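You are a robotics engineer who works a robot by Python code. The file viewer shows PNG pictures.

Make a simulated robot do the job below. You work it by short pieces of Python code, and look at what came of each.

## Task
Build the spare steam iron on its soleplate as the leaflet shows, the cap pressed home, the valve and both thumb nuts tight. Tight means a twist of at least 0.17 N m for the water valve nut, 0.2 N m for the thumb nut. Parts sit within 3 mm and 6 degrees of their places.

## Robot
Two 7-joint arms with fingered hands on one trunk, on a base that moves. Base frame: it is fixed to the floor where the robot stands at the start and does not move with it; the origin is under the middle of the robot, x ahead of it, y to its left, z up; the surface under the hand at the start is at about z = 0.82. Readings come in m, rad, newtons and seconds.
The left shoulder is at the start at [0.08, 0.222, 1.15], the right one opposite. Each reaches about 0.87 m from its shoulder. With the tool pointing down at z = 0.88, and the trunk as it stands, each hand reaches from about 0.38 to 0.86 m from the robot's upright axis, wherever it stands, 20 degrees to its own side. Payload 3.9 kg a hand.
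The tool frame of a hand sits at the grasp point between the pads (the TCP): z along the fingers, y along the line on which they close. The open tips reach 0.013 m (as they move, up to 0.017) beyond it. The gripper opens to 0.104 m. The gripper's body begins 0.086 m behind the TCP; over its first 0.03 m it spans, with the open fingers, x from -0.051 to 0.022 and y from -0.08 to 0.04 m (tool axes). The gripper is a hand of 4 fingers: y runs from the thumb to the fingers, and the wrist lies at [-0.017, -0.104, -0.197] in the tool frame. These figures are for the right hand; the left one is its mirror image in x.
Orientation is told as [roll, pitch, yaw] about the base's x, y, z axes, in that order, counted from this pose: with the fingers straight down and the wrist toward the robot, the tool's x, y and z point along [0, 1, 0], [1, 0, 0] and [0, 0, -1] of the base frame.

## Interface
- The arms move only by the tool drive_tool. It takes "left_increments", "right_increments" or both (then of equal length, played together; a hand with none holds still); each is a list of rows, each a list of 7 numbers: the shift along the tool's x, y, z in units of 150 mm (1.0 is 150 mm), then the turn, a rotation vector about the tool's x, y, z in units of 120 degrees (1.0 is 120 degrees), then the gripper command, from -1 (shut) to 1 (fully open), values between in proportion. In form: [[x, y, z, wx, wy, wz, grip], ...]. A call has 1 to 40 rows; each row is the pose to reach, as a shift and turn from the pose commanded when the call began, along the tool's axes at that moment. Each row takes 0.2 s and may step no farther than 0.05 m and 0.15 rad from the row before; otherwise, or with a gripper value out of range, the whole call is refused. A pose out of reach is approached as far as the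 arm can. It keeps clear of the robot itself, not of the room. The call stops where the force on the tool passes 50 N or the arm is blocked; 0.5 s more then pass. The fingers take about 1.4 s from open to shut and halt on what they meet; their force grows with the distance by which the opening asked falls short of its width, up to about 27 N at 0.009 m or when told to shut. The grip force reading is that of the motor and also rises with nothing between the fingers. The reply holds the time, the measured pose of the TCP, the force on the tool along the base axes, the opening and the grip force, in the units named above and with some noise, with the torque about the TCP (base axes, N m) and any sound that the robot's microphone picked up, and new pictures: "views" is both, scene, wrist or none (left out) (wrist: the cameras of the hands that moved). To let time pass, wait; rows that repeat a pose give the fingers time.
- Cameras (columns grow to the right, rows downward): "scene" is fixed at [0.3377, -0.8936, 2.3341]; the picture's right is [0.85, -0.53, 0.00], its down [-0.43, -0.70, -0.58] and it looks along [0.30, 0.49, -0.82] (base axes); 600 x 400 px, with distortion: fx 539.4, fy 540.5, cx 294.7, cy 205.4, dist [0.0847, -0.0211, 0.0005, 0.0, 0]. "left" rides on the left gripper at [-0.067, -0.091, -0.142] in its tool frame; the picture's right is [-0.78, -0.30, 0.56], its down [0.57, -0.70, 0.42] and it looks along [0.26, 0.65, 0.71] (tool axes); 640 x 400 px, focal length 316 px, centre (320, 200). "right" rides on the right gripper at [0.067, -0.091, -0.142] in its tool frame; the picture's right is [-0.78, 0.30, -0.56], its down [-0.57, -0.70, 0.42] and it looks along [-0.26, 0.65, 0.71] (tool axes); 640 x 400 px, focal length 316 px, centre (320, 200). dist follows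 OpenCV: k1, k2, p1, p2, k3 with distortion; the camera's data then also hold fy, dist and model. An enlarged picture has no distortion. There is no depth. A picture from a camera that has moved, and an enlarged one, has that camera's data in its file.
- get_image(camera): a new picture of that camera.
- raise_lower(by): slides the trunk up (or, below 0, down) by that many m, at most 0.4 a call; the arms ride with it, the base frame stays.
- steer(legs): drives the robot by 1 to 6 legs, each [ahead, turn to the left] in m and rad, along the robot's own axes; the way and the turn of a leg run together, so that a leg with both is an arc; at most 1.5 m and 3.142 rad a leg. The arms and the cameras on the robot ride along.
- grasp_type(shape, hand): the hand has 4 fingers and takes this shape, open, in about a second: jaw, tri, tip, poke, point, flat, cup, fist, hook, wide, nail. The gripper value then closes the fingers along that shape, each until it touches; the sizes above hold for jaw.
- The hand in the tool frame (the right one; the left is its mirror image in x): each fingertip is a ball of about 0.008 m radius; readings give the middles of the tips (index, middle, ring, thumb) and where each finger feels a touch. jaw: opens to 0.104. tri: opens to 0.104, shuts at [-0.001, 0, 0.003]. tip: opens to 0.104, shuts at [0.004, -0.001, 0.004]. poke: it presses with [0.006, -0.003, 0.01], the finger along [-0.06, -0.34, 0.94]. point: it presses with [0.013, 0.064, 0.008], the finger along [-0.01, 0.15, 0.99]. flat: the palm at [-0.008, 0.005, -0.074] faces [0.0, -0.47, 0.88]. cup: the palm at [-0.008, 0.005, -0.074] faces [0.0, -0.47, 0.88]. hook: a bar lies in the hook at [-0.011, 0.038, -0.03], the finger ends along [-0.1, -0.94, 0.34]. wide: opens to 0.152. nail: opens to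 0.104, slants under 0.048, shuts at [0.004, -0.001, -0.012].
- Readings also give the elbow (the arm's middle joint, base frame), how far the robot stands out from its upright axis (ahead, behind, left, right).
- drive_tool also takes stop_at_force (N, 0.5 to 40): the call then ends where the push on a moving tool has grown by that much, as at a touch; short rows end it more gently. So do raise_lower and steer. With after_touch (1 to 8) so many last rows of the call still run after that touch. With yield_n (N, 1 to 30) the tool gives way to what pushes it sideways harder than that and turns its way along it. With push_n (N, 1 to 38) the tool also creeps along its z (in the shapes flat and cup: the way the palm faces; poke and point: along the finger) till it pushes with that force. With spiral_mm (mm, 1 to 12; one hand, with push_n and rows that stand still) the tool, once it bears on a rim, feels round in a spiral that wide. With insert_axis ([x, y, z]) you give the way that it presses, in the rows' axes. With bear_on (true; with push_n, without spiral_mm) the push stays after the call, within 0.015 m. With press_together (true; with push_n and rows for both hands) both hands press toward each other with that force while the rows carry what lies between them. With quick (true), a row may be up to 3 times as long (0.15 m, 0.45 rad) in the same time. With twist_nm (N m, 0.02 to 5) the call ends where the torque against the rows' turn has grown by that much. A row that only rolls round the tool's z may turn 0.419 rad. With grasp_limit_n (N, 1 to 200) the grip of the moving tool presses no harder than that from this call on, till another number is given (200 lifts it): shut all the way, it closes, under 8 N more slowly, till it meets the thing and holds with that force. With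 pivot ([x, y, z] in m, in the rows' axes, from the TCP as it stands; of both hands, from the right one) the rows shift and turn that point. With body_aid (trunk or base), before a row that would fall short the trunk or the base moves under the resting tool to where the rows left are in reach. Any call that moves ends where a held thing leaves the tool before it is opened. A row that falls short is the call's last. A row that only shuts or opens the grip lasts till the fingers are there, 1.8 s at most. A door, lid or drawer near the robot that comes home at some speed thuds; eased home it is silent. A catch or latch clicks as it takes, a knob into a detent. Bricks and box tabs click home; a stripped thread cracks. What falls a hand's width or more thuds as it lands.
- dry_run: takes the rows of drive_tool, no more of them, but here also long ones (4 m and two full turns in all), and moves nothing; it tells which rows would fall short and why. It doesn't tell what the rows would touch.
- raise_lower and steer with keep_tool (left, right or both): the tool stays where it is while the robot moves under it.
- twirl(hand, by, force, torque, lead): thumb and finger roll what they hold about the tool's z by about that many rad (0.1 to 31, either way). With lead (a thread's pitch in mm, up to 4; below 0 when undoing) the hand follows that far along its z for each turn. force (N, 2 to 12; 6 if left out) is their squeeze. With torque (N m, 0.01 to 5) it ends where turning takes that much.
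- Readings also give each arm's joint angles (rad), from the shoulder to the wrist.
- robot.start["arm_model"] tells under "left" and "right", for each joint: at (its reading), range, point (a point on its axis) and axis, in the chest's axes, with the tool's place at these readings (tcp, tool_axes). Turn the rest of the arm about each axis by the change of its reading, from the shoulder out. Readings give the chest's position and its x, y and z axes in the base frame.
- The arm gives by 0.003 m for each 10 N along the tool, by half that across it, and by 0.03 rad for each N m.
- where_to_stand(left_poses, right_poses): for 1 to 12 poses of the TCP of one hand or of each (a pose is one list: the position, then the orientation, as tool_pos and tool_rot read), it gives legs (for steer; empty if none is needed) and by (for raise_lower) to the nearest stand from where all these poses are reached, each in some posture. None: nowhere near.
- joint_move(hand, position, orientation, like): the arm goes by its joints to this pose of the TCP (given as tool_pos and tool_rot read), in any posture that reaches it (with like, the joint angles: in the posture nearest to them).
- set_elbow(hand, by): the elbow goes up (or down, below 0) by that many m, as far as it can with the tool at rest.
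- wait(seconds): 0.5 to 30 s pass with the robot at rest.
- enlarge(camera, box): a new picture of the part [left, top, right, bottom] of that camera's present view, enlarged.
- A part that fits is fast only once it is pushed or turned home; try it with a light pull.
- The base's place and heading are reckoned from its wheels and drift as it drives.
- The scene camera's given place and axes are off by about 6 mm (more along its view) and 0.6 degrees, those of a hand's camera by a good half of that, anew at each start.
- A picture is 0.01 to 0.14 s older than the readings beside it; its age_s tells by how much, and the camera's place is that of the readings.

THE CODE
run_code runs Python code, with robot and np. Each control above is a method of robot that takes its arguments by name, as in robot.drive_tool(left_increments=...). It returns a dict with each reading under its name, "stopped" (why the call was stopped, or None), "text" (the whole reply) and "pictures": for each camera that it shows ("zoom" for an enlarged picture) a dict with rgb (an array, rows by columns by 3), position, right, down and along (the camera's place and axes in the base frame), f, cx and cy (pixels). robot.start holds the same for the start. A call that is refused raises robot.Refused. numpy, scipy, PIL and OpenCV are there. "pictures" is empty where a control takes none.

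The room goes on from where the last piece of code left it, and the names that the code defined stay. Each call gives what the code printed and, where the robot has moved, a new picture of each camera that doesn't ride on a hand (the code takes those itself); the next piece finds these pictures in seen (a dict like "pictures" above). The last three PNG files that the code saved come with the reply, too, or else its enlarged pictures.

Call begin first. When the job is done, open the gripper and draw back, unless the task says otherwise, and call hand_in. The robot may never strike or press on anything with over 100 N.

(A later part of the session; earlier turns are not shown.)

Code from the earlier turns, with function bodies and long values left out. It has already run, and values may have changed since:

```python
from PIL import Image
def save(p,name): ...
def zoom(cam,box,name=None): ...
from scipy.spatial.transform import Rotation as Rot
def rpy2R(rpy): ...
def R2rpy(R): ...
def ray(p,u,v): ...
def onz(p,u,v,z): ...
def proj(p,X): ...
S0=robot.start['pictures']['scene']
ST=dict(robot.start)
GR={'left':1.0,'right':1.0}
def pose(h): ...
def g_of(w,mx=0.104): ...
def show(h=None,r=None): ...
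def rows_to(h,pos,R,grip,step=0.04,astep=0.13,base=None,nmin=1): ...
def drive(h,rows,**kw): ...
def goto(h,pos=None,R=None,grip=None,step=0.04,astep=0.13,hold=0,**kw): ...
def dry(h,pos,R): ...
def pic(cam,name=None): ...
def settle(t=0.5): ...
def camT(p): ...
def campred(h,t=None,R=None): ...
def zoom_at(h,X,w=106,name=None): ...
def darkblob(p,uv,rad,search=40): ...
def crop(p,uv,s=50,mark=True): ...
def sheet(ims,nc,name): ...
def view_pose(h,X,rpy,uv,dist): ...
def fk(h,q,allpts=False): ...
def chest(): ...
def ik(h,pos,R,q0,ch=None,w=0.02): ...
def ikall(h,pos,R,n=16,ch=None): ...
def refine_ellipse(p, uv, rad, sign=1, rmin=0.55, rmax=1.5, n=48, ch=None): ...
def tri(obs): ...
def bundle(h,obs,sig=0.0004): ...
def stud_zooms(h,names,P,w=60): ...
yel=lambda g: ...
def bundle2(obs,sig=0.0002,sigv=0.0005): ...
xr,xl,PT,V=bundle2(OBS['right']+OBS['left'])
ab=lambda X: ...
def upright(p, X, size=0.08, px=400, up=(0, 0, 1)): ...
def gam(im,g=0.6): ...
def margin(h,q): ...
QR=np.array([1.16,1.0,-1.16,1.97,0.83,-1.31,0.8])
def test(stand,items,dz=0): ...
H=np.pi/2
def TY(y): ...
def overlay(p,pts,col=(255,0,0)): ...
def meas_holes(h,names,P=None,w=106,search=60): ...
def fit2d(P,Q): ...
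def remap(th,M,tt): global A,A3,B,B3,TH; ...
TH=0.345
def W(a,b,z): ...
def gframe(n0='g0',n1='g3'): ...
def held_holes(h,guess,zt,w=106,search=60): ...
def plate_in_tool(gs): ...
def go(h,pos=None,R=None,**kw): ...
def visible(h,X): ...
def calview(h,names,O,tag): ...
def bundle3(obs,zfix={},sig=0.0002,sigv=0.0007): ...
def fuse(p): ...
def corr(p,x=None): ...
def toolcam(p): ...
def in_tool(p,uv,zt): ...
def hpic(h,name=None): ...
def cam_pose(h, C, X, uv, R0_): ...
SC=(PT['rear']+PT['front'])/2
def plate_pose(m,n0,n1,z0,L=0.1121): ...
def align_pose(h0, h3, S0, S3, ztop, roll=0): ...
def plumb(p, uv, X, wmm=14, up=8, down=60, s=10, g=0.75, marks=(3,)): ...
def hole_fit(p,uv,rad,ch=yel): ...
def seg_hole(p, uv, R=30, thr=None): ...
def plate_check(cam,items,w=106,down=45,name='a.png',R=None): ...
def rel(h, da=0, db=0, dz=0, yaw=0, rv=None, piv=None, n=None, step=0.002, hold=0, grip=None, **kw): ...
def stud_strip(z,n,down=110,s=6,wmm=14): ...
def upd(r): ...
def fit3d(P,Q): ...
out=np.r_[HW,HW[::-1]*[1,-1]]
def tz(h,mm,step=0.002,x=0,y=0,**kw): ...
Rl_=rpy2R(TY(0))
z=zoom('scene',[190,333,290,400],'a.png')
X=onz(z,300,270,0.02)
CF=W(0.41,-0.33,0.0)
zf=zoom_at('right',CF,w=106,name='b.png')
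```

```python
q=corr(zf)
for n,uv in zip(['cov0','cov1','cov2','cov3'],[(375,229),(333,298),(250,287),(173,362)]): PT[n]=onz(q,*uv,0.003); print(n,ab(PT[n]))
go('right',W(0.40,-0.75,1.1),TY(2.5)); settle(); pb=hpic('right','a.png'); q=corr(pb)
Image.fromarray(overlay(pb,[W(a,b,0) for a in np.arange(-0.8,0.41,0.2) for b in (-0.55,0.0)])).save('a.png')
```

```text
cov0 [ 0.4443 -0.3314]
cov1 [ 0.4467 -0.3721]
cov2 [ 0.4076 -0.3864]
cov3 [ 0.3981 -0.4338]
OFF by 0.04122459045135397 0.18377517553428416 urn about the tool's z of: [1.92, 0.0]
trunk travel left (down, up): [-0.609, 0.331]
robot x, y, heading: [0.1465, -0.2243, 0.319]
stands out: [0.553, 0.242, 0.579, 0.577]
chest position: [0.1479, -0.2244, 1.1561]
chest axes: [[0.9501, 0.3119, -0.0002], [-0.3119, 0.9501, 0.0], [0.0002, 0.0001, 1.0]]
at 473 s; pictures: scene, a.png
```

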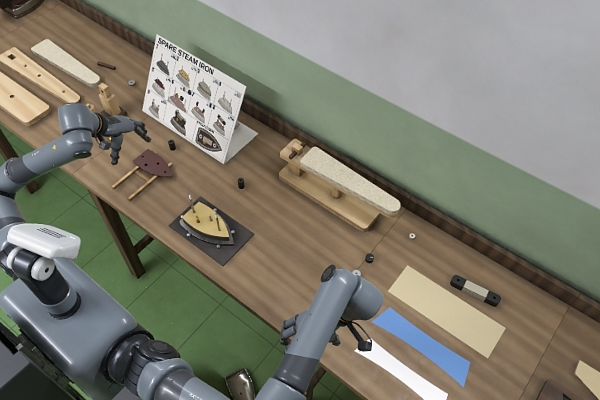

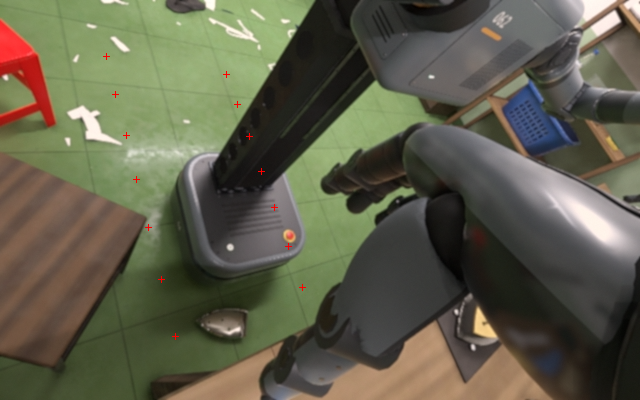

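```python
go('right',W(0.50,-0.60,1.12),TY(1.2))
def Rab(ax,ang): return Rot.from_rotvec(np.array(ax)*ang).as_matrix()
for ph in [0,0.4]:
    Rf=Rab(A3,H+ph)@rpy2R(TY(-H)); print('ph',ph,R2rpy(Rf))
    for q in ikall('right',W(0.62,-0.42,0.915),Rf,20):
        c,Rc=chest(); P=fk('right',q,True)[2]@Rc.T+c; print(q.round(2),margin('right',q).min().round(2),'elbow',ab(P[3]),P[3][2].round(3),'wrist',ab(P[5]),P[5][2].round(3))
c,Rc=chest()
for back in [0.1,0.2,0.25]:
  for low in [0.5,0.6]:
    ch=(c-back*Rc[:,0]-[0,0,low],Rc); q,e1,e2=ik('right',W(0.385,-0.36,0.018),rpy2R(TY(-0.42)),QR,ch); P=fk('right',q,True)[2]@Rc.T+ch[0]
    print(back,low,round(e1,3),q.round(2),margin('right',q).min().round(2),'elbow',ab(P[3]),P[3][2].round(3),'wrist',ab(P[5]),P[5][2].round(3))
```

```text
solution.py:74: UserWarning: Gimbal lock detected. Setting third angle to zero since it is not possible to uniquely determine all angles.
ph 0 [1.2152 1.5708 0.    ]
[ 0.46  0.86 -0.32  1.68  1.81 -1.41  2.01] 0.6 elbow [ 0.2594 -0.693 ] 0.998 wrist [ 0.6031 -0.6166] 1.019
[ 1.88  0.95 -2.47  1.41 -2.74 -0.99  1.02] 0.1 elbow [ 0.373 -0.628] 1.277 wrist [ 0.6031 -0.6165] 1.019
[ 0.64  1.05 -0.8   1.34 -0.94  1.22 -1.58] 0.78 elbow [ 0.2763 -0.7163] 1.053 wrist [ 0.6032 -0.6166] 1.019
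[ 1.81 -0.1   2.44  1.31 -1.21 -1.83  0.69] 0.12 elbow [ 0.4169 -0.3877] 1.194 wrist [ 0.6031 -0.6165] 1.019
[ 1.05  1.25 -1.5   1.43 -0.44  1.   -1.83] 1.01 elbow [ 0.2991 -0.7268] 1.141 wrist [ 0.6032 -0.6166] 1.019
[ 0.83  1.18 -1.16  1.38 -0.67  1.09 -1.7 ] 0.92 elbow [ 0.2871 -0.7269] 1.1 wrist [ 0.6032 -0.6166] 1.019
ph 0.4 [3.1416 1.1708 1.9264]
[ 0.4   0.71 -0.22  1.46  2.07 -1.44  1.76] 0.57 elbow [ 0.253  -0.6665] 0.965 wrist [ 0.6031 -0.6417] 0.935
[ 0.5   0.85 -0.69  1.15 -0.71  1.34 -1.84] 0.67 elbow [ 0.2671 -0.6854] 0.995 wrist [ 0.6032 -0.6417] 0.935
[ 0.75  1.07 -1.23  1.25 -0.23  1.19 -2.06] 0.82 elbow [ 0.2889 -0.7125] 1.062 wrist [ 0.6032 -0.6418] 0.935
0.1 0.5 0.0 [ 0.11  0.32 -1.1   1.26 -0.48 -1.04  1.78] 0.72 elbow [ 0.0674 -0.5488] 0.376 wrist [ 0.2827 -0.3328] 0.215
0.1 0.6 0.0 [ 0.18  0.52 -1.17  1.7  -0.3  -1.33  1.71] 0.68 elbow [ 0.0838 -0.6035] 0.298 wrist [ 0.2827 -0.3328] 0.215
0.2 0.5 0.0 [ 0.42  0.24 -1.19  0.95 -0.22 -0.93  1.8 ] 0.64 elbow [ 0.0545 -0.5181] 0.398 wrist [ 0.2827 -0.3328] 0.215
0.2 0.6 0.0 [ 0.39  0.42 -1.11  1.43 -0.13 -1.22  1.63] 0.79 elbow [ 0.0476 -0.5703] 0.308 wrist [ 0.2827 -0.3328] 0.215
0.25 0.5 0.0 [ 0.58  0.15 -1.29  0.69 -0.07 -0.81  1.81] 0.55 elbow [ 0.0441 -0.4829] 0.417 wrist [ 0.2827 -0.3328] 0.215
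0.25 0.6 0.0 [ 0.51  0.36 -1.11  1.26 -0.04 -1.14  1.61] 0.77 elbow [ 0.0318 -0.5487] 0.32 wrist [ 0.2827 -0.3328] 0.215
at 477 s; pictures: scene
```

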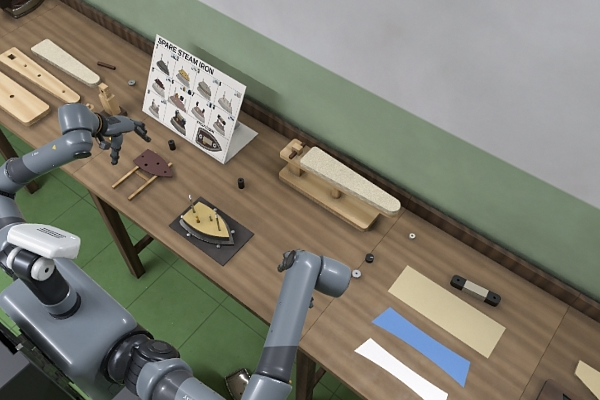

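```python
go('left',W(0.52,0.08,1.15),TY(-0.3)); go('right',W(0.53,-0.45,1.10),TY(0.2))
r=upd(robot.steer(legs=[[-0.22,0]])); print(r['stopped'],ST['robot x, y, heading'],ab(np.array(ST['robot x, y, heading'])))
def elb(h): e=np.array(ST[h+'_elbow']); return np.r_[ab(e),e[2]]
show(); print(ab(pose('right')[0]),ab(pose('left')[0]))
go('right',W(0.33,-0.38,0.90),TY(-0.2)); print(elb('right'))
go('right',W(0.33,-0.37,0.70),TY(-0.42)); print(elb('right'),elb('left'),ST['right_joint angles'],ST['stands out'])
hpic('right','a.png')
```

```text
None [-0.0554, -0.29, 0.314] [-0.1529 -0.2526]
left t 485.3 pos [0.2579 0.1893 1.1502] rot [ 0.    -0.002  0.05 ] F [-0.3, 0.2, 0.0] T [0.0, -0.01, -0.03] w 0.1028 gf 0.0 | stopped: None
right t 485.3 pos [ 0.4502 -0.3043  1.0993] rot [0.003 0.    0.555] F [-0.4, -0.3, -0.8] T [0.02, 0.0, -0.01] w 0.0963 gf 0.0 | stopped: None
[ 0.3161 -0.442 ] [0.3077 0.0877]
[ 0.0792 -0.6884  1.0392]
[ 0.0594 -0.6409  0.9627] [-0.006   0.2365  1.0924] [0.536, 0.719, -1.302, 1.878, 0.058, -1.433, 1.799] [0.56, 0.24, 0.577, 0.442]
at 489 s; pictures: scene, a.png
```

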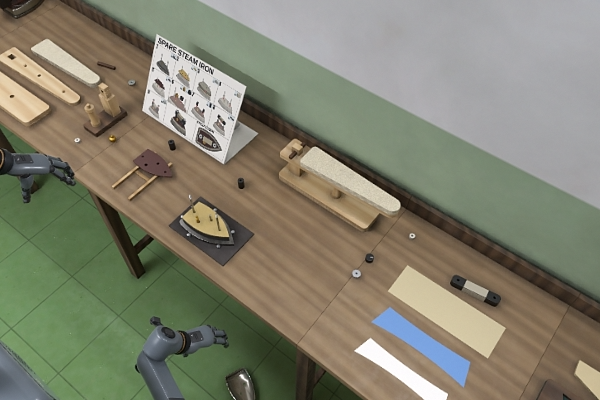

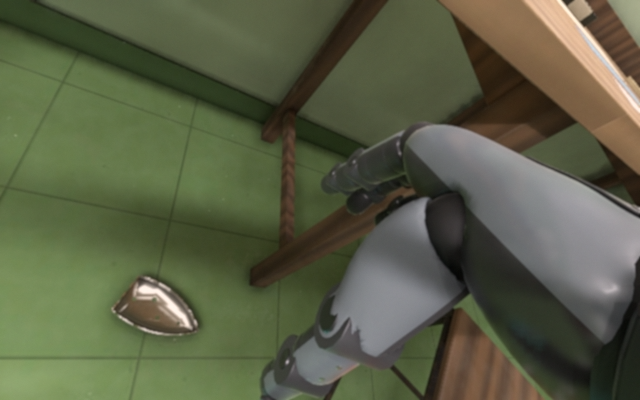

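```python
go('right',W(0.34,-0.36,0.63),TY(-0.42)); print(elb('right'))
r=upd(robot.set_elbow(hand='right',by=-0.06)); print(r['stopped'],elb('right'),ST['right_joint angles'],ST['stands out'],ST['trunk travel left (down, up)'])
```

```text
[ 0.0614 -0.6105  0.9435]
None [-0.0134 -0.5633  0.8875] [0.216, 0.375, -0.972, 1.546, -0.271, -1.262, 1.504] [0.571, 0.24, 0.577, 0.379] [-0.607, 0.333]
at 493 s; pictures: scene
```

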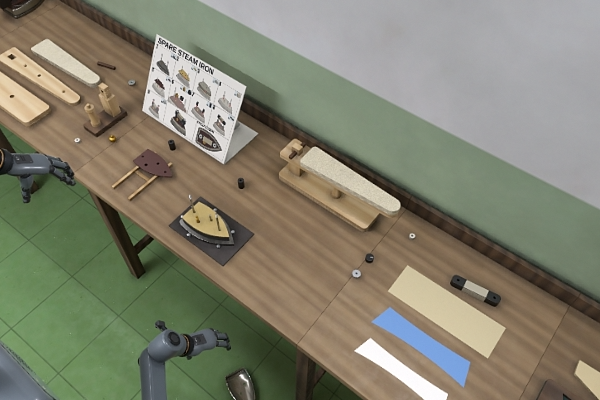

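```python
r=upd(robot.raise_lower(by=-0.28)); print(r['stopped'],elb('right'),elb('left')); show()
if not r['stopped']:
    r=upd(robot.raise_lower(by=-0.21)); print(r['stopped'],elb('right'),elb('left'),ST['trunk travel left (down, up)']); settle(1); show()
pf=hpic('right'); Image.fromarray(overlay(pf,[PT['cov%d'%i] for i in range(4)])).save('a.png')
```

```text
None [-0.0151 -0.5628  0.6059] [-0.0095  0.2426  0.8139]
left t 499.2 pos [0.2569 0.1893 0.8717] rot [ 0.    -0.004  0.05 ] F [0.3, -0.3, 0.1] T [-0.01, -0.01, 0.02] w 0.1028 gf 0.1 | stopped: None
right t 499.2 pos [ 0.4454 -0.219   0.3509] rot [-0.001 -0.007 -0.061] F [-0.2, 1.1, -1.0] T [-0.03, 0.02, 0.0] w 0.0963 gf 0.1 | stopped: None
None [-0.0149 -0.5607  0.3985] [-0.0062  0.2422  0.6036] [-0.117, 0.823]
left t 503.6 pos [0.2569 0.1895 0.6617] rot [ 0.    -0.004  0.05 ] F [-0.3, -0.6, -0.7] T [0.02, -0.03, -0.02] w 0.1028 gf 0.1 | stopped: None
right t 503.6 pos [ 0.4458 -0.2187  0.1419] rot [ 0.001 -0.007 -0.061] F [-0.3, 0.5, 0.1] T [-0.01, 0.03, 0.02] w 0.0963 gf 0.0 | stopped: None
at 504 s; pictures: scene, a.png
```

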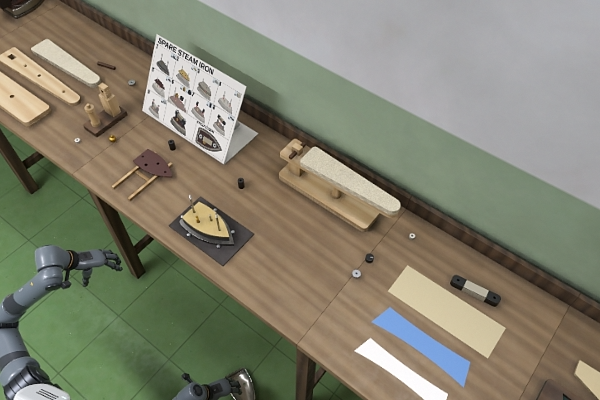

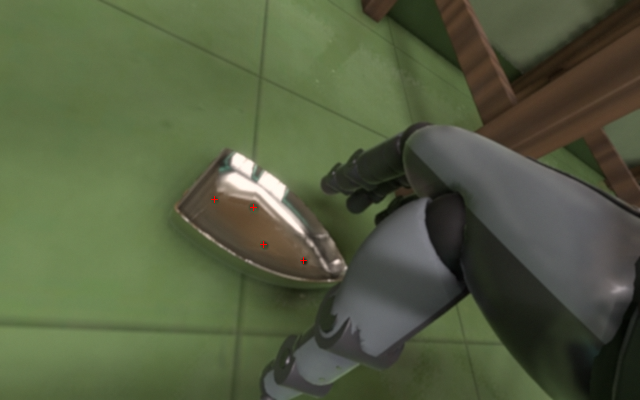

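```python
zf=zoom_at('right',(PT['cov0']+PT['cov3'])/2,w=220); save({'rgb':overlay(zf,[PT['cov%d'%i] for i in range(4)])},'b.png')
cax,cy_,L=gframe('cov0','cov3'); Ycv=np.cross([0,0,-1],cax); print(ab(cax),ab(Ycv),L)
upd(robot.grasp_type(shape='tri',hand='right')); GR['right']=1.0
near=Ycv if Ycv@A3<0 else -Ycv
wp=PT['cov0']+cax*0.050+near*0.047; yw=np.arctan2(-near[1],-near[0])+0.08*np.sign(np.cross(-near,cax)[2]); print(ab(wp),yw-TH)
go('right',np.r_[wp[:2],0.14],[0,0,yw],grip=g_of(0.032),step=0.02); print(elb('right'))
r=upd(robot.raise_lower(by=-0.085)); settle(1); show('right'); print(elb('right'),ST['right_fingertips'])
pf=hpic('right'); t,R=pose('right')
rim=[PT['cov0']+cax*s+Ycv*w+[0,0,0.025] for s,w in out]
Image.fromarray(overlay(pf,rim+[np.r_[(t+R@np.array(f))[:2],0.028] for f in ST['right_fingertips']])).save('a.png')
```

```text
[-0.4114 -0.9115] [-0.9115  0.4114] 0.11232601713297793
[ 0.3809 -0.3577] -0.5039919479321219
[ 0.0155 -0.536   0.4015]
right t 510.5 pos [ 0.4812 -0.2026  0.0824] rot [-0.007  0.002 -0.156] F [-0.2, -0.2, -0.7] T [-0.01, -0.01, -0.02] w 0.0329 gf 0.0 | stopped: None
[ 0.0176 -0.5384  0.3448] [[0.0095, 0.024, 0.0043], [-0.0108, 0.0238, 0.0038], [-0.0301, -0.0071, -0.0538], [0.0004, -0.0244, 0.0031]]
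at 511 s; pictures: scene, b.png, a.png
```

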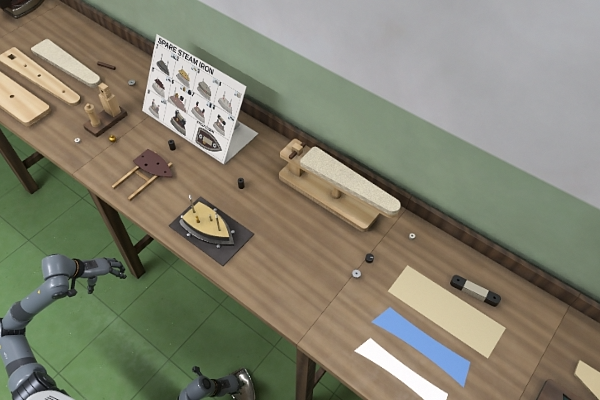

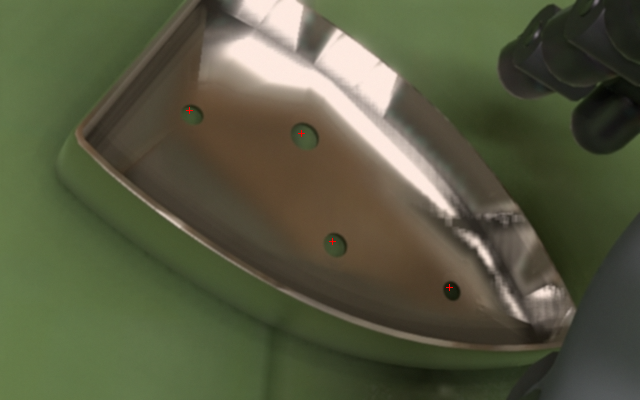

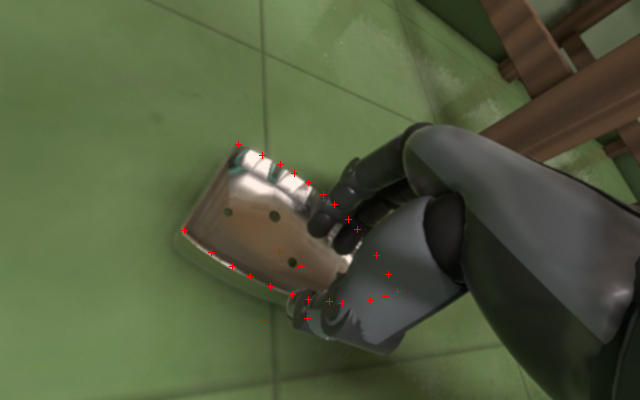

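```python
print(ST['text'][-420:])
r=go('right',np.r_[wp[:2],0.04],[0,0,yw],step=0.008,stop_at_force=4)
r=go('right',np.r_[wp[:2],0.0185],[0,0,yw],step=0.002,stop_at_force=3); show('right'); print(elb('right'),ST.get('right_touch'))
if r['stopped']: rel('right',0,0,1)
r=drive('right',[[0,0,0,0,0,0,-1]]*2,grasp_limit_n=200); settle(); show('right'); print(ST.get('right_touch'),ST['right_fingertips'])
p1=hpic('right','a.png')
rel('right',0,0,25,step=0.004); settle(3); show('right'); print(ST.get('right_touch'),ST['right_fingertips'],ST.get('right_mean force'))
p2=hpic('right','b.png')
```

```text
-0.0071, -0.0538], [0.0004, -0.0244, 0.0031]]
right_joint angles: [0.318, 0.281, -0.935, 1.377, -0.232, -1.276, 1.541]
right_elbow: [0.204, -0.4986, 0.3448]
trunk travel left (down, up): [-0.062, 0.878]
robot x, y, heading: [-0.0554, -0.29, 0.314]
stands out: [0.594, 0.24, 0.577, 0.352]
chest position: [-0.057, -0.2915, 0.6097]
chest axes: [[0.9499, 0.3127, -0.0001], [-0.3127, 0.9499, -0.0001], [0.0001, 0.0002, 1.0]]
right t 515.2 pos [ 0.4818 -0.2038  0.0166] rot [ 0.    -0.001 -0.147] F [0.1, 0.3, 0.3] T [0.01, -0.01, 0.01] w 0.0329 gf 0.1 | stopped: None
[ 0.0421 -0.5257  0.3498] None
right t 518.2 pos [ 0.4821 -0.2016  0.0178] rot [ 0.001 -0.002 -0.144] F [0.2, 0.6, -0.2] T [0.02, -0.02, 0.04] w 0.0003 gf 26.7 | stopped: None
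[[0.0071, 0.0012, 0.0029], [-0.012, 0.0028, 0.0029], None, [0.0, -0.0029, 0.0019]] [[0.0072, 0.0049, 0.0031], [-0.0118, 0.0067, 0.0026], [-0.0298, -0.0043, -0.0641], [0.0001, -0.0086, 0.0019]]
right t 523.1 pos [ 0.482  -0.2016  0.0439] rot [ 0.     0.005 -0.144] F [-0.3, -0.3, -2.0] T [0.02, 0.07, 0.01] w 0.0002 gf 26.7 | stopped: None
[[0.0076, 0.0029, 0.0031], [-0.011, 0.0022, 0.0013], None, [0.0019, -0.0022, 0.0028]] [[0.0072, 0.0074, 0.0034], [-0.0118, 0.0067, 0.0026], [-0.03, -0.004, -0.0656], [0.0014, -0.0067, 0.0015]] [-0.08, 0.05, -1.59]
at 523 s; pictures: scene, a.png, b.png
```

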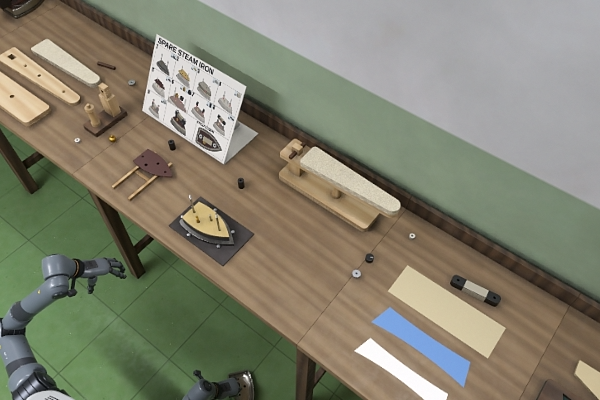

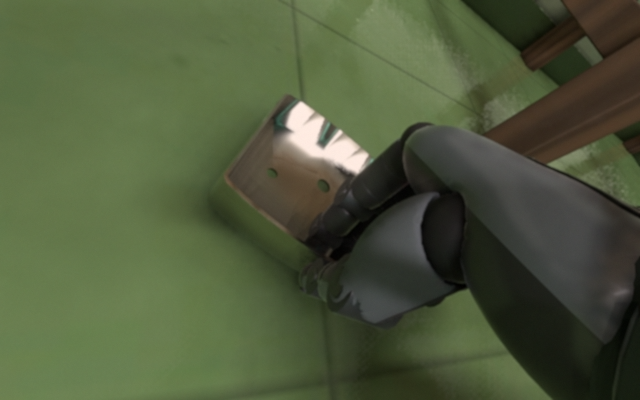

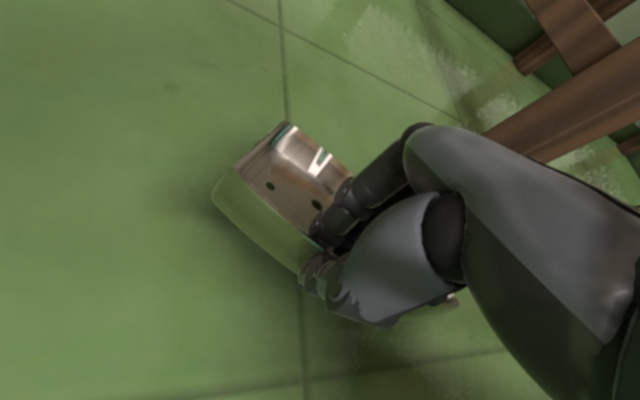

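```python
rel('right',0,0,25,step=0.004); ims=[]
for i in range(3):
    settle(3); print(ST['time'],ST.get('right_touch'),ST['right_fingertips'],ST.get('right_mean force'),ST['right_torque'])
    ims.append(gam(zoom('right',[190,100,400,310])['rgb'],0.8)[:,100:540])
sheet(ims,3,'a.png'); zoom('scene',[180,340,280,400],'b.png')
```

```text
527.7 [[0.0082, 0.0026, 0.0026], [-0.0107, 0.0023, 0.0017], None, [-0.0001, -0.0019, 0.0036]] [[0.0072, 0.0074, 0.0034], [-0.0118, 0.0067, 0.0026], [-0.03, -0.004, -0.0656], [-0.0001, -0.0074, 0.0028]] [-0.05, 0.1, -1.53] [0.01, 0.06, -0.02]
530.7 [[0.0076, 0.0025, 0.0033], [-0.0115, 0.0022, 0.0017], None, [-0.0002, -0.0018, 0.0026]] [[0.0072, 0.0074, 0.0034], [-0.0118, 0.0067, 0.0026], [-0.03, -0.004, -0.0656], [0.0003, -0.0084, 0.0017]] [0.06, 0.02, -1.84] [0.05, 0.06, 0.01]
533.7 [[0.0071, 0.0019, 0.0029], [-0.0107, 0.0027, 0.0021], None, [0.0005, -0.0026, 0.0021]] [[0.0072, 0.0074, 0.0034], [-0.0118, 0.0067, 0.0026], [-0.03, -0.004, -0.0656], [0.0003, -0.0084, 0.0017]] [0.02, 0.07, -1.59] [0.01, 0.07, -0.02]
at 534 s; pictures: scene, a.png, b.png
```

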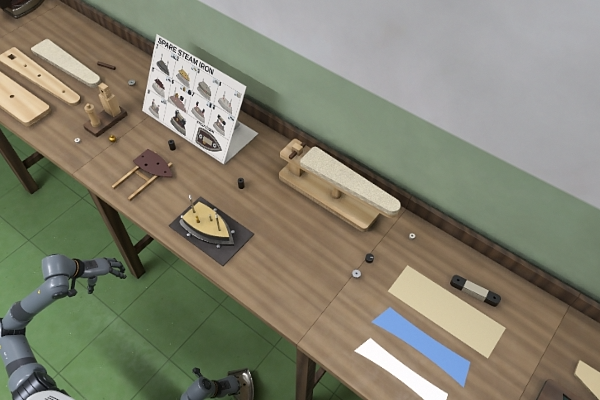

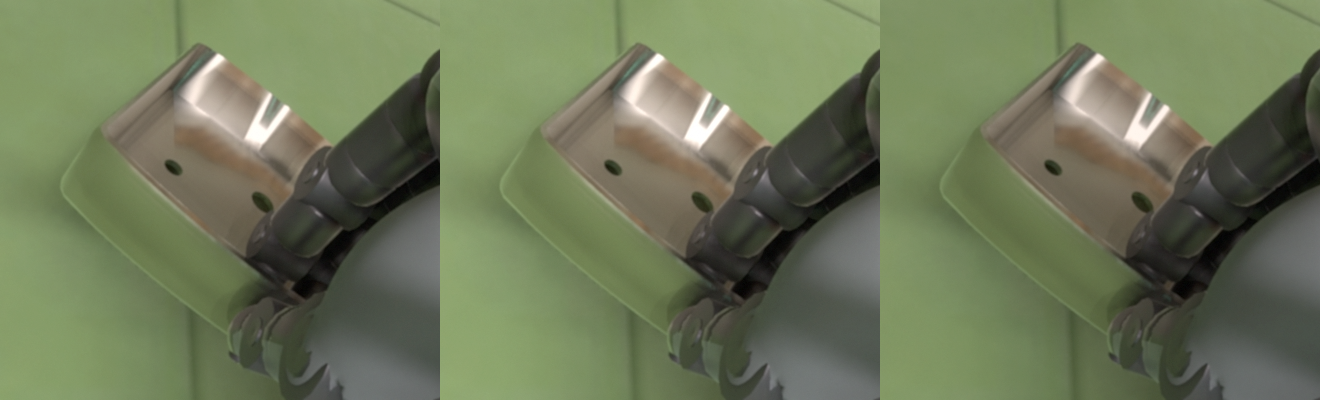

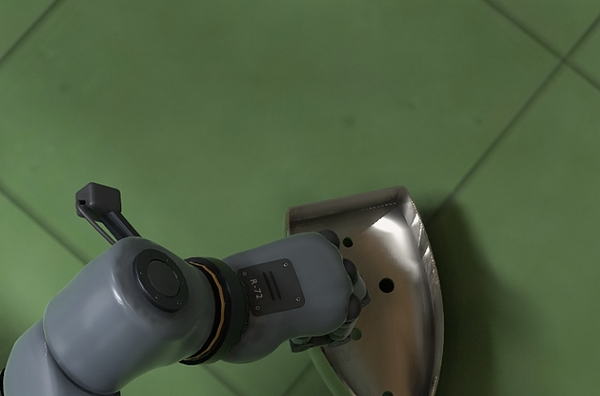

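```python
def held(h):
    tc=ST.get(h+'_touch'); return tc is not None and tc[3] is not None
rel('right',-85,20,20,step=0.012); print(elb('right'),held('right'),ab(pose('right')[0]))
for dz in [0.27,0.27]:
    r=upd(robot.raise_lower(by=dz)); print(r['stopped'],elb('right'),held('right'),ST['trunk travel left (down, up)'],ST['stands out'])
    if r['stopped'] or not held('right'): break
show('right'); print(ST.get('right_touch')); hpic('right','a.png')
```

```text
[ 0.006  -0.5853  0.3576] True [ 0.2965 -0.337 ]
None [ 0.0091 -0.5839  0.6265] True [-0.332, 0.608] [0.529, 0.24, 0.577, 0.394]
None [ 0.0066 -0.5874  0.8951] True [-0.602, 0.338] [0.529, 0.24, 0.577, 0.395]
right t 543.4 pos [ 0.3966 -0.2121  0.6275] rot [ 0.     0.005 -0.144] F [0.4, 0.4, -2.0] T [0.02, 0.02, 0.03] w 0.0003 gf 27.2 | stopped: None
[[0.0075, 0.0027, 0.002], [-0.0119, 0.0014, 0.0021], None, [-0.0004, -0.0033, 0.0029]]
at 543 s; pictures: scene, a.png
```

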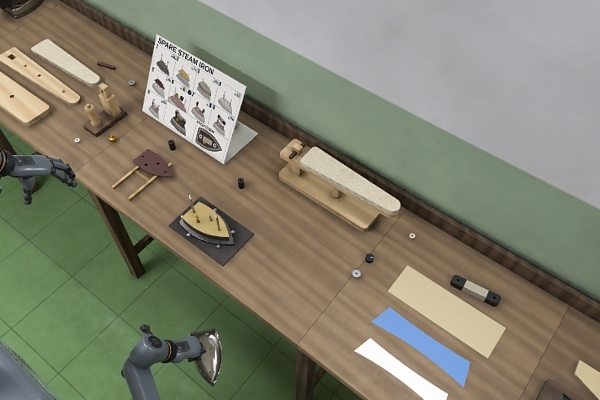

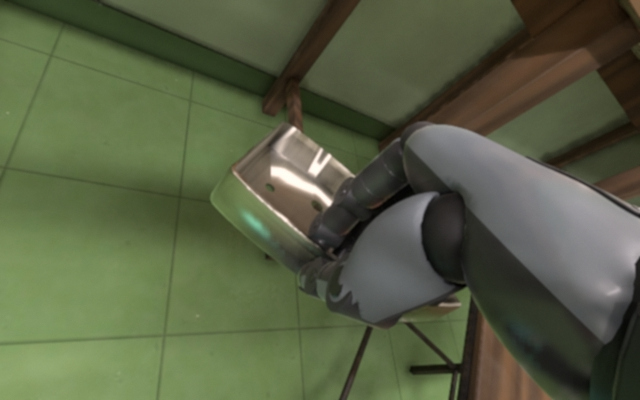

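```python
go('right',W(0.325,-0.40,0.80),TY(-0.3),step=0.02); go('right',W(0.33,-0.42,0.94),TY(-0.2),step=0.02); print(held('right'))
go('right',W(0.42,-0.45,0.95),TY(-0.2),step=0.02); print(held('right'),elb('right'),ST['stands out'])
r=upd(robot.steer(legs=[[0.21,0]])); print(r['stopped'],ST['robot x, y, heading'],ab(np.array(ST['robot x, y, heading'])),held('right')); show(); print(ab(pose('right')[0]),ST['right_joint angles'])
hpic('right','a.png')
```

```text
True
True [ 0.0843 -0.6705  1.0114] [0.632, 0.24, 0.577, 0.487]
None [0.1408, -0.23, 0.316] [ 0.0519 -0.2646] True
left t 551.7 pos [0.4539 0.2527 1.145 ] rot [ 0.    -0.004  0.05 ] F [0.6, 0.6, 0.2] T [0.04, 0.02, 0.0] w 0.1028 gf 0.2 | stopped: None
right t 551.7 pos [ 0.7497 -0.2116  0.9513] rot [0.004 0.002 0.156] F [-0.5, -0.1, -1.5] T [0.05, 0.09, -0.01] w 0.0 gf 26.6 | stopped: None
[ 0.6291 -0.4594] [0.644, 0.857, -0.609, 2.1, 0.562, -1.635, 1.091]
at 552 s; pictures: scene, a.png
```

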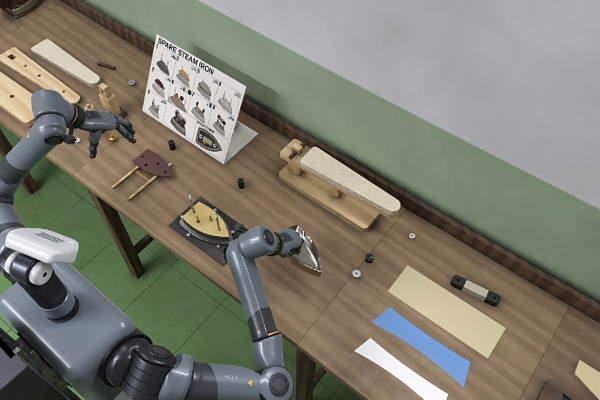

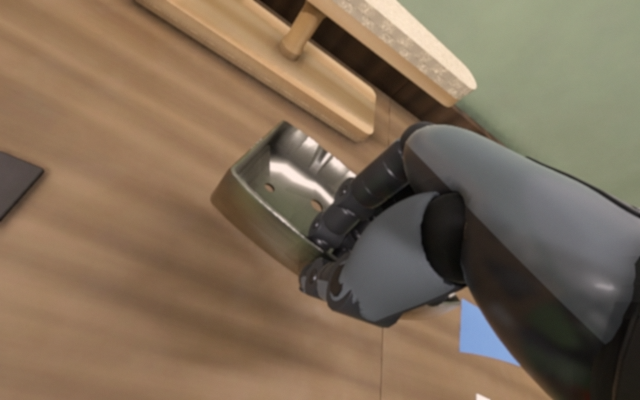

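```python
Rf=lambda ph: Rab(A3,H+ph)@rpy2R(TY(-H))
go('right',W(0.645,-0.44,0.98),None,step=0.015)
print(dry('right',W(0.645,-0.43,0.98),Rf(0))[:200])
go('right',W(0.645,-0.43,0.98),Rf(0),step=0.015,astep=0.07); print(held('right'),ST['right_joint angles'],elb('right'),ST.get('right_touch'))
tL,RL=cam_pose('left',W(0.36,-0.12,1.12),W(0.64,-0.44,0.90),(450,190),rpy2R(TY(-0.6))); print(ab(tL),tL[2],dry('left',tL,RL)[:200])
hpic('right','a.png'); zoom('scene',[230,200,380,310],'b.png')
```

```text
every row is in reach
right fingertips at the last pose, as now bent (base frame): [[0.76, -0.173, 0.976], [0.743, -0.18, 0.976], [0.749, -0.25, 0.986], [0.754, -0.177, 0.99]]
True [0.588, 0.691, -0.119, 1.592, 1.688, -1.665, 2.117] [ 0.2911 -0.6581  0.9855] [[0.007, 0.0006, 0.0032], [-0.0121, 0.0008, 0.0027], None, [0.0004, -0.0032, 0.0023]]
[ 0.5115 -0.1747] 1.0362771739639982 left hand would fall short: row 3, 4, 5 (row 3: joint 1, 4 at its end (1 is at the shoulder); short by 0.026 m and 0.052 rad; another posture of the arm reaches the last pose; with body_aid the robot
at 559 s; pictures: scene, a.png, b.png
```

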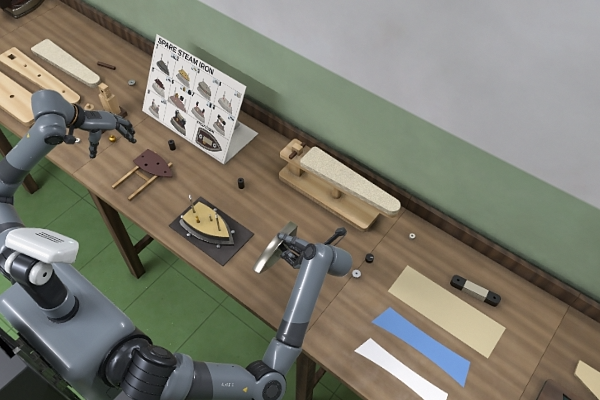

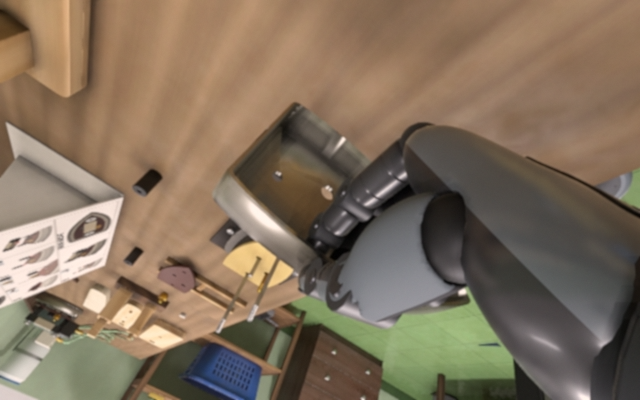

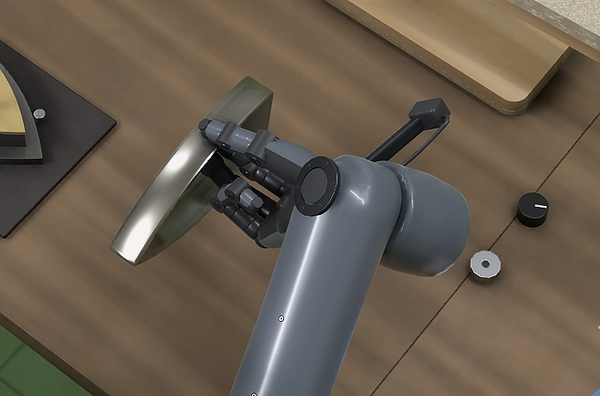

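```python
go('right',W(0.645,-0.43,0.94),Rf(0.4),step=0.01,astep=0.06); print(held('right'),elb('right'),ST['right_joint angles'])
r=rel('right',0,0,-45,step=0.002,stop_at_force=3.5); show('right'); print(ST.get('right_touch'),elb('right'))
hpic('right','a.png'); zoom('scene',[230,210,380,320],'b.png')
```

```text
True [ 0.2778 -0.6275  0.9461] [0.483, 0.531, -0.012, 1.37, 1.864, -1.627, 1.847]
STOPPED: stopped in row 16 (right hand): the force on the tool changed by as much as was asked; the commanded pose now lies on th
right t 564.5 pos [ 0.7528 -0.1813  0.9131] rot [3.141 1.169 1.924] F [0.1, 0.1, 0.3] T [0.01, -0.03, 0.01] w 0.0 gf 26.9 | stopped: stopped in row 16 (right hand): the force on the tool changed by as much as was asked; the commanded pose now lies on the row's line, as far along as the tool got
[[0.0066, -0.0001, 0.0027], [-0.0119, 0.0008, 0.0027], None, [0.0003, -0.0045, 0.0017]] [ 0.2731 -0.6232  0.9437]
at 565 s; pictures: scene, a.png, b.png
```

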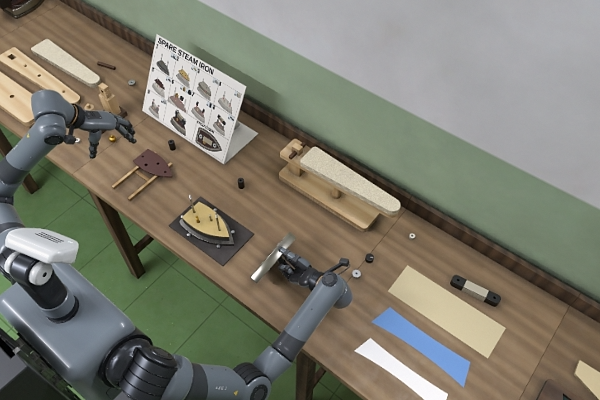

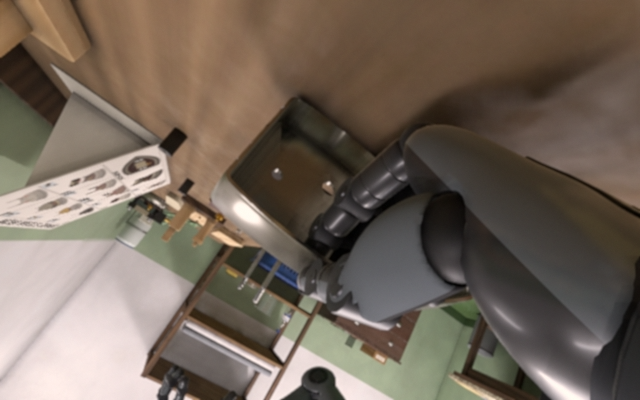

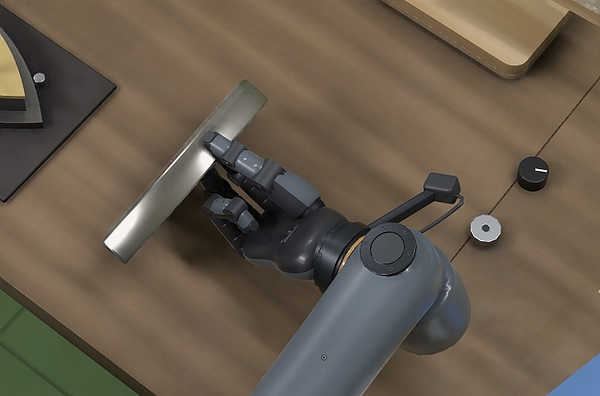

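```python
rel('right',20,0,1,step=0.004); rel('right',0,0,-1.5)
r=rel('right',0,-20,-9,rv=-0.1*A3,step=0.002,stop_at_force=8); show('right'); print(ST.get('right_touch'))
r=drive('right',[[0,0,0,0,0,0,g_of(0.022)]]); show('right'); print(ST.get('right_touch'))
zoom('scene',[230,200,380,310],'a.png'); hpic('right','b.png')
```

```text
right t 569.3 pos [ 0.7792 -0.1912  0.9058] rot [3.124 1.263 1.914] F [0.7, -0.6, 2.4] T [0.11, -0.02, 0.01] w 0.001 gf 26.9 | stopped: None
[[0.0078, 0.0009, 0.0017], [-0.0123, 0.0018, 0.0017], None, [-0.0003, -0.0031, 0.0038]]
right t 571.0 pos [ 0.7797 -0.1913  0.9031] rot [3.129 1.266 1.918] F [-0.4, -0.7, -0.7] T [0.01, -0.02, 0.0] w 0.0232 gf 0.1 | stopped: None
[None, [-0.0159, 0.0173, 0.0132], None, None]
at 571 s; pictures: scene, a.png, b.png
```

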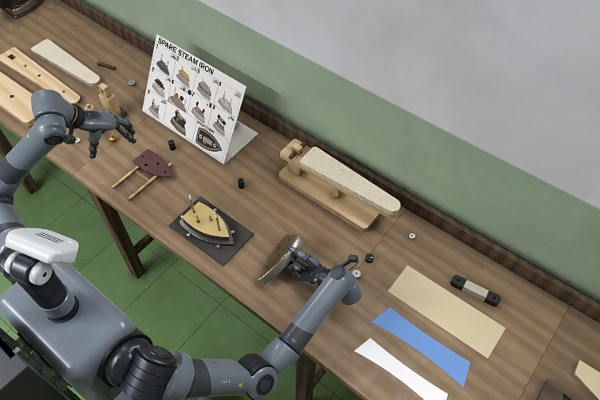

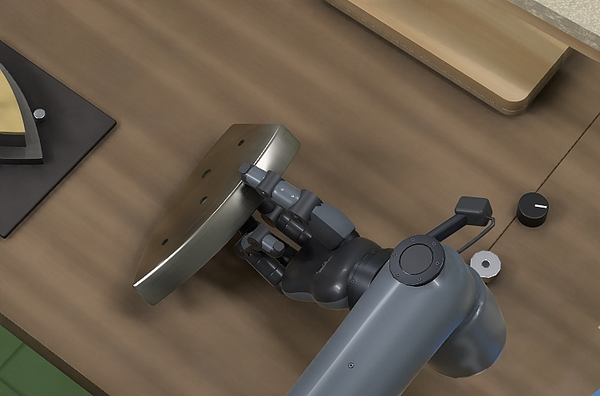

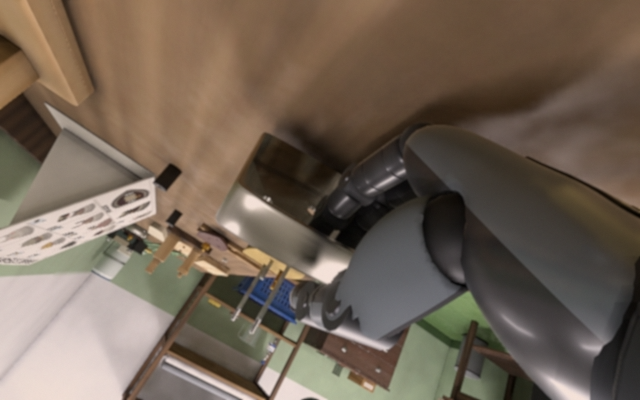

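```python
for w,db,dz,dp in [(0.04,-8,0,-0.04),(0.06,-8,0,-0.05),(0.08,-8,-2,-0.07),(0.1,-6,-4,-0.08)]:
    r=rel('right',0,db,dz,rv=dp*A3,grip=g_of(w),n=4,stop_at_force=6); print(w,ST.get('right_touch'),ST['right_ft_force'],pose('right')[0][2])
zoom('scene',[230,200,380,310],'a.png')
r=rel('right',0,-50,0,step=0.003,stop_at_force=6); show('right'); print(ST.get('right_touch'))
zoom('scene',[230,200,380,310],'b.png'); hpic('right','c.png')
```

```text
0.04 [None, [-0.016, 0.0266, 0.0129], None, None] [0.2, -0.2, -2.2] 0.9021
0.06 [[0.0107, 0.0369, -0.0254], None, None, None] [-0.5, 1.1, -0.5] 0.9028
0.08 [[0.0111, 0.0401, -0.023], None, None, None] [-0.7, 0.9, -0.9] 0.9004
0.1 [[0.0108, 0.0401, -0.0163], None, None, None] [1.2, 0.7, -0.6] 0.8976
right t 579.7 pos [ 0.8059 -0.2652  0.8966] rot [3.115 1.508 1.905] F [-0.4, -0.2, 0.4] T [-0.01, 0.02, 0.04] w 0.1003 gf 0.1 | stopped: None
None
at 580 s; pictures: scene, a.png, b.png, c.png
```

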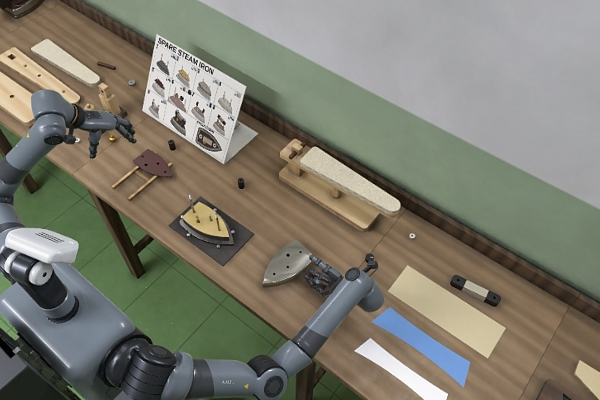

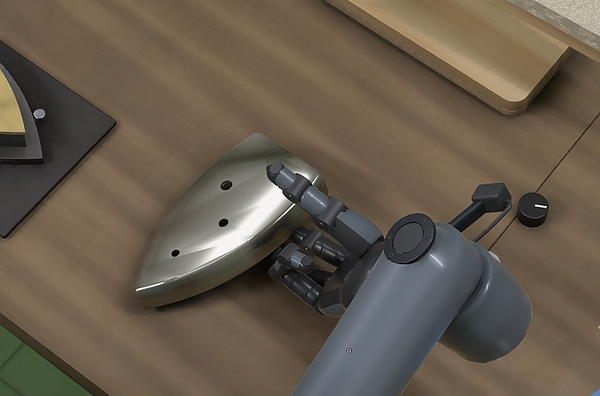

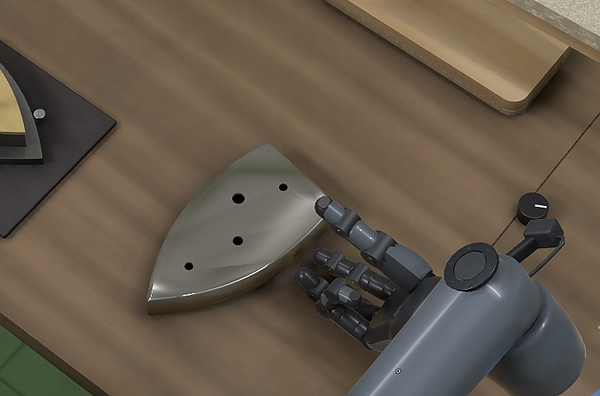

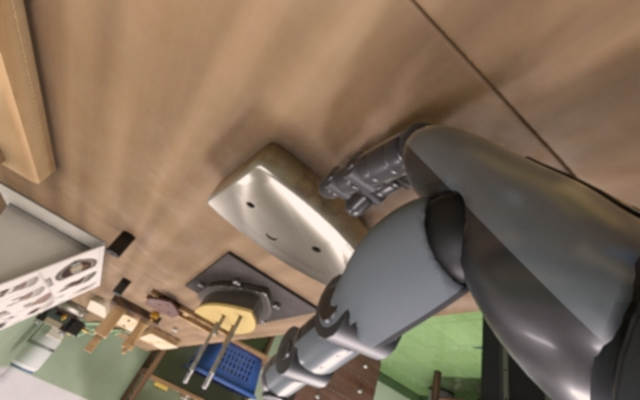

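```python
rel('right',0,-15,130,step=0.02); go('right',W(0.63,-0.55,1.03),TY(0),astep=0.1)
zs=zoom('scene',[230,200,380,310]); 
g0=onz(S0,295,252,0.8485); print(ab(g0))
t,R=view_pose('right',W(0.64,-0.45,0.85),TY(0.0),(170,280),0.33); go('right',t,R); settle(1); p=hpic('right','a.png')
tL,RL=cam_pose('left',W(0.52,0.22,1.13),SC,(450,170),rpy2R(TY(-1.2))); go('left',tL,RL); settle(1)
zl=zoom_at('left',SC-[0,0,0.03],w=160); Image.fromarray(overlay(zl,[PT[n] for n in ['rear','front','valve','shaft']])).save('b.png')
```

```text
[ 0.6881 -0.4256]
at 591 s; pictures: scene, a.png, b.png
```

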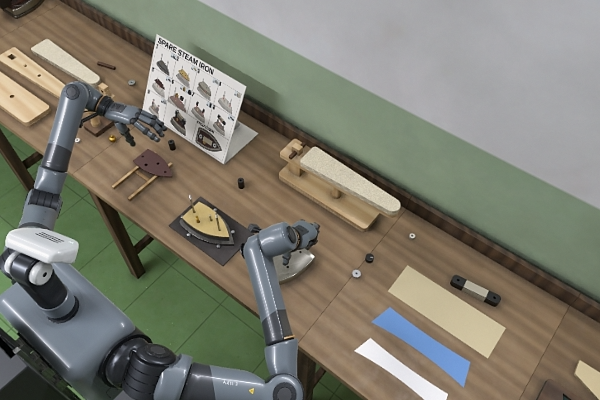

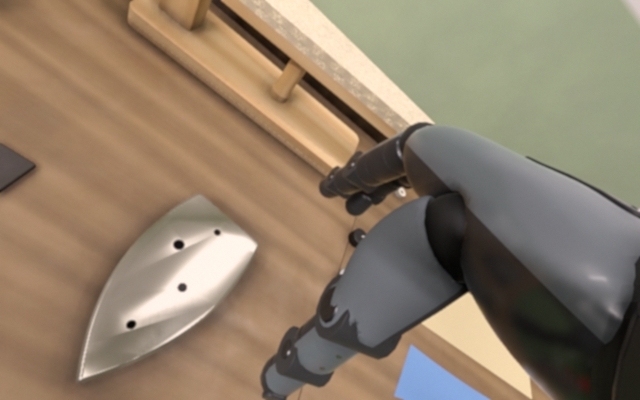

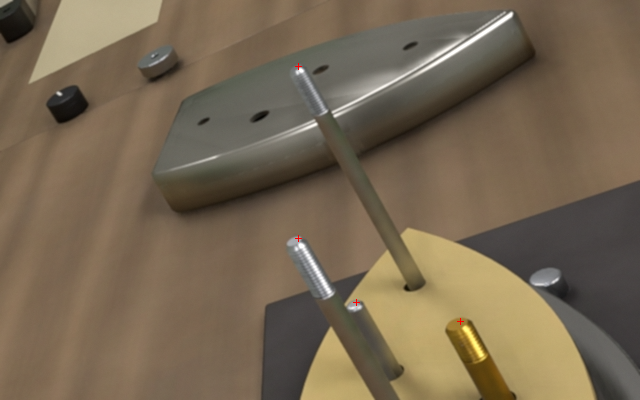

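```python
q=corr(p)
for n,uv in zip(['cov0','cov1','cov2','cov3'],[(217,232),(178,244),(182,287),(131,324)]): PT[n]=onz(q,*uv,0.8488)
m,ims=meas_holes('right',['cov0','cov1','cov2','cov3'])
for n in m: PT[n]=m[n][2]; print(n,ab(PT[n]))
cax,cy_,L=gframe('cov0','cov3'); yawc=(cy_+H+np.pi)%(2*np.pi)-np.pi; print(yawc-TH,L)
go('right',W(0.58,-0.75,1.08),TY(0.9))
c=PT['cov0']+cax*0.060
for C in [W(0.33,-0.62,1.0),W(0.36,-0.70,1.0),W(0.40,-0.75,0.98)]:
    tR2,RR2=cam_pose('right',C,c,(170,200),rpy2R(TY(0.3))); print(ab(tR2),tR2[2],R2rpy(RR2),dry('right',tR2,RR2)[:160])
```

```text
cov0 [ 0.707  -0.4583]
cov1 [ 0.6741 -0.4343]
cov2 [ 0.641  -0.4597]
cov3 [ 0.5961 -0.442 ]
-1.7168577734723074 0.1120712525378749
[ 0.5005 -0.6234] 0.9382602100056995 [ 0.1551 -0.6716  0.5963] every row is in reach
right fingertips at the last pose, as now bent (base frame): [[0.717, -0.373, 0.972], [0.733, -0.389, 0.971], [0.678, -0.46, 0.973], [0.65
[ 0.5236 -0.6672] 0.9288457146279039 [ 0.3394 -0.6411  0.6472] every row is in reach
right fingertips at the last pose, as now bent (base frame): [[0.751, -0.404, 0.963], [0.77, -0.418, 0.958], [0.727, -0.496, 0.958], [0.68
[ 0.5548 -0.689 ] 0.907751968263194 [ 0.4872 -0.6373  0.6849] every row is in reach
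right fingertips at the last pose, as now bent (base frame): [[0.786, -0.414, 0.944], [0.805, -0.424, 0.936], [0.773, -0.507, 0.932], [0.7
at 593 s; pictures: scene, 765_zoom.png, 766_zoom.png, 767_zoom.png
```

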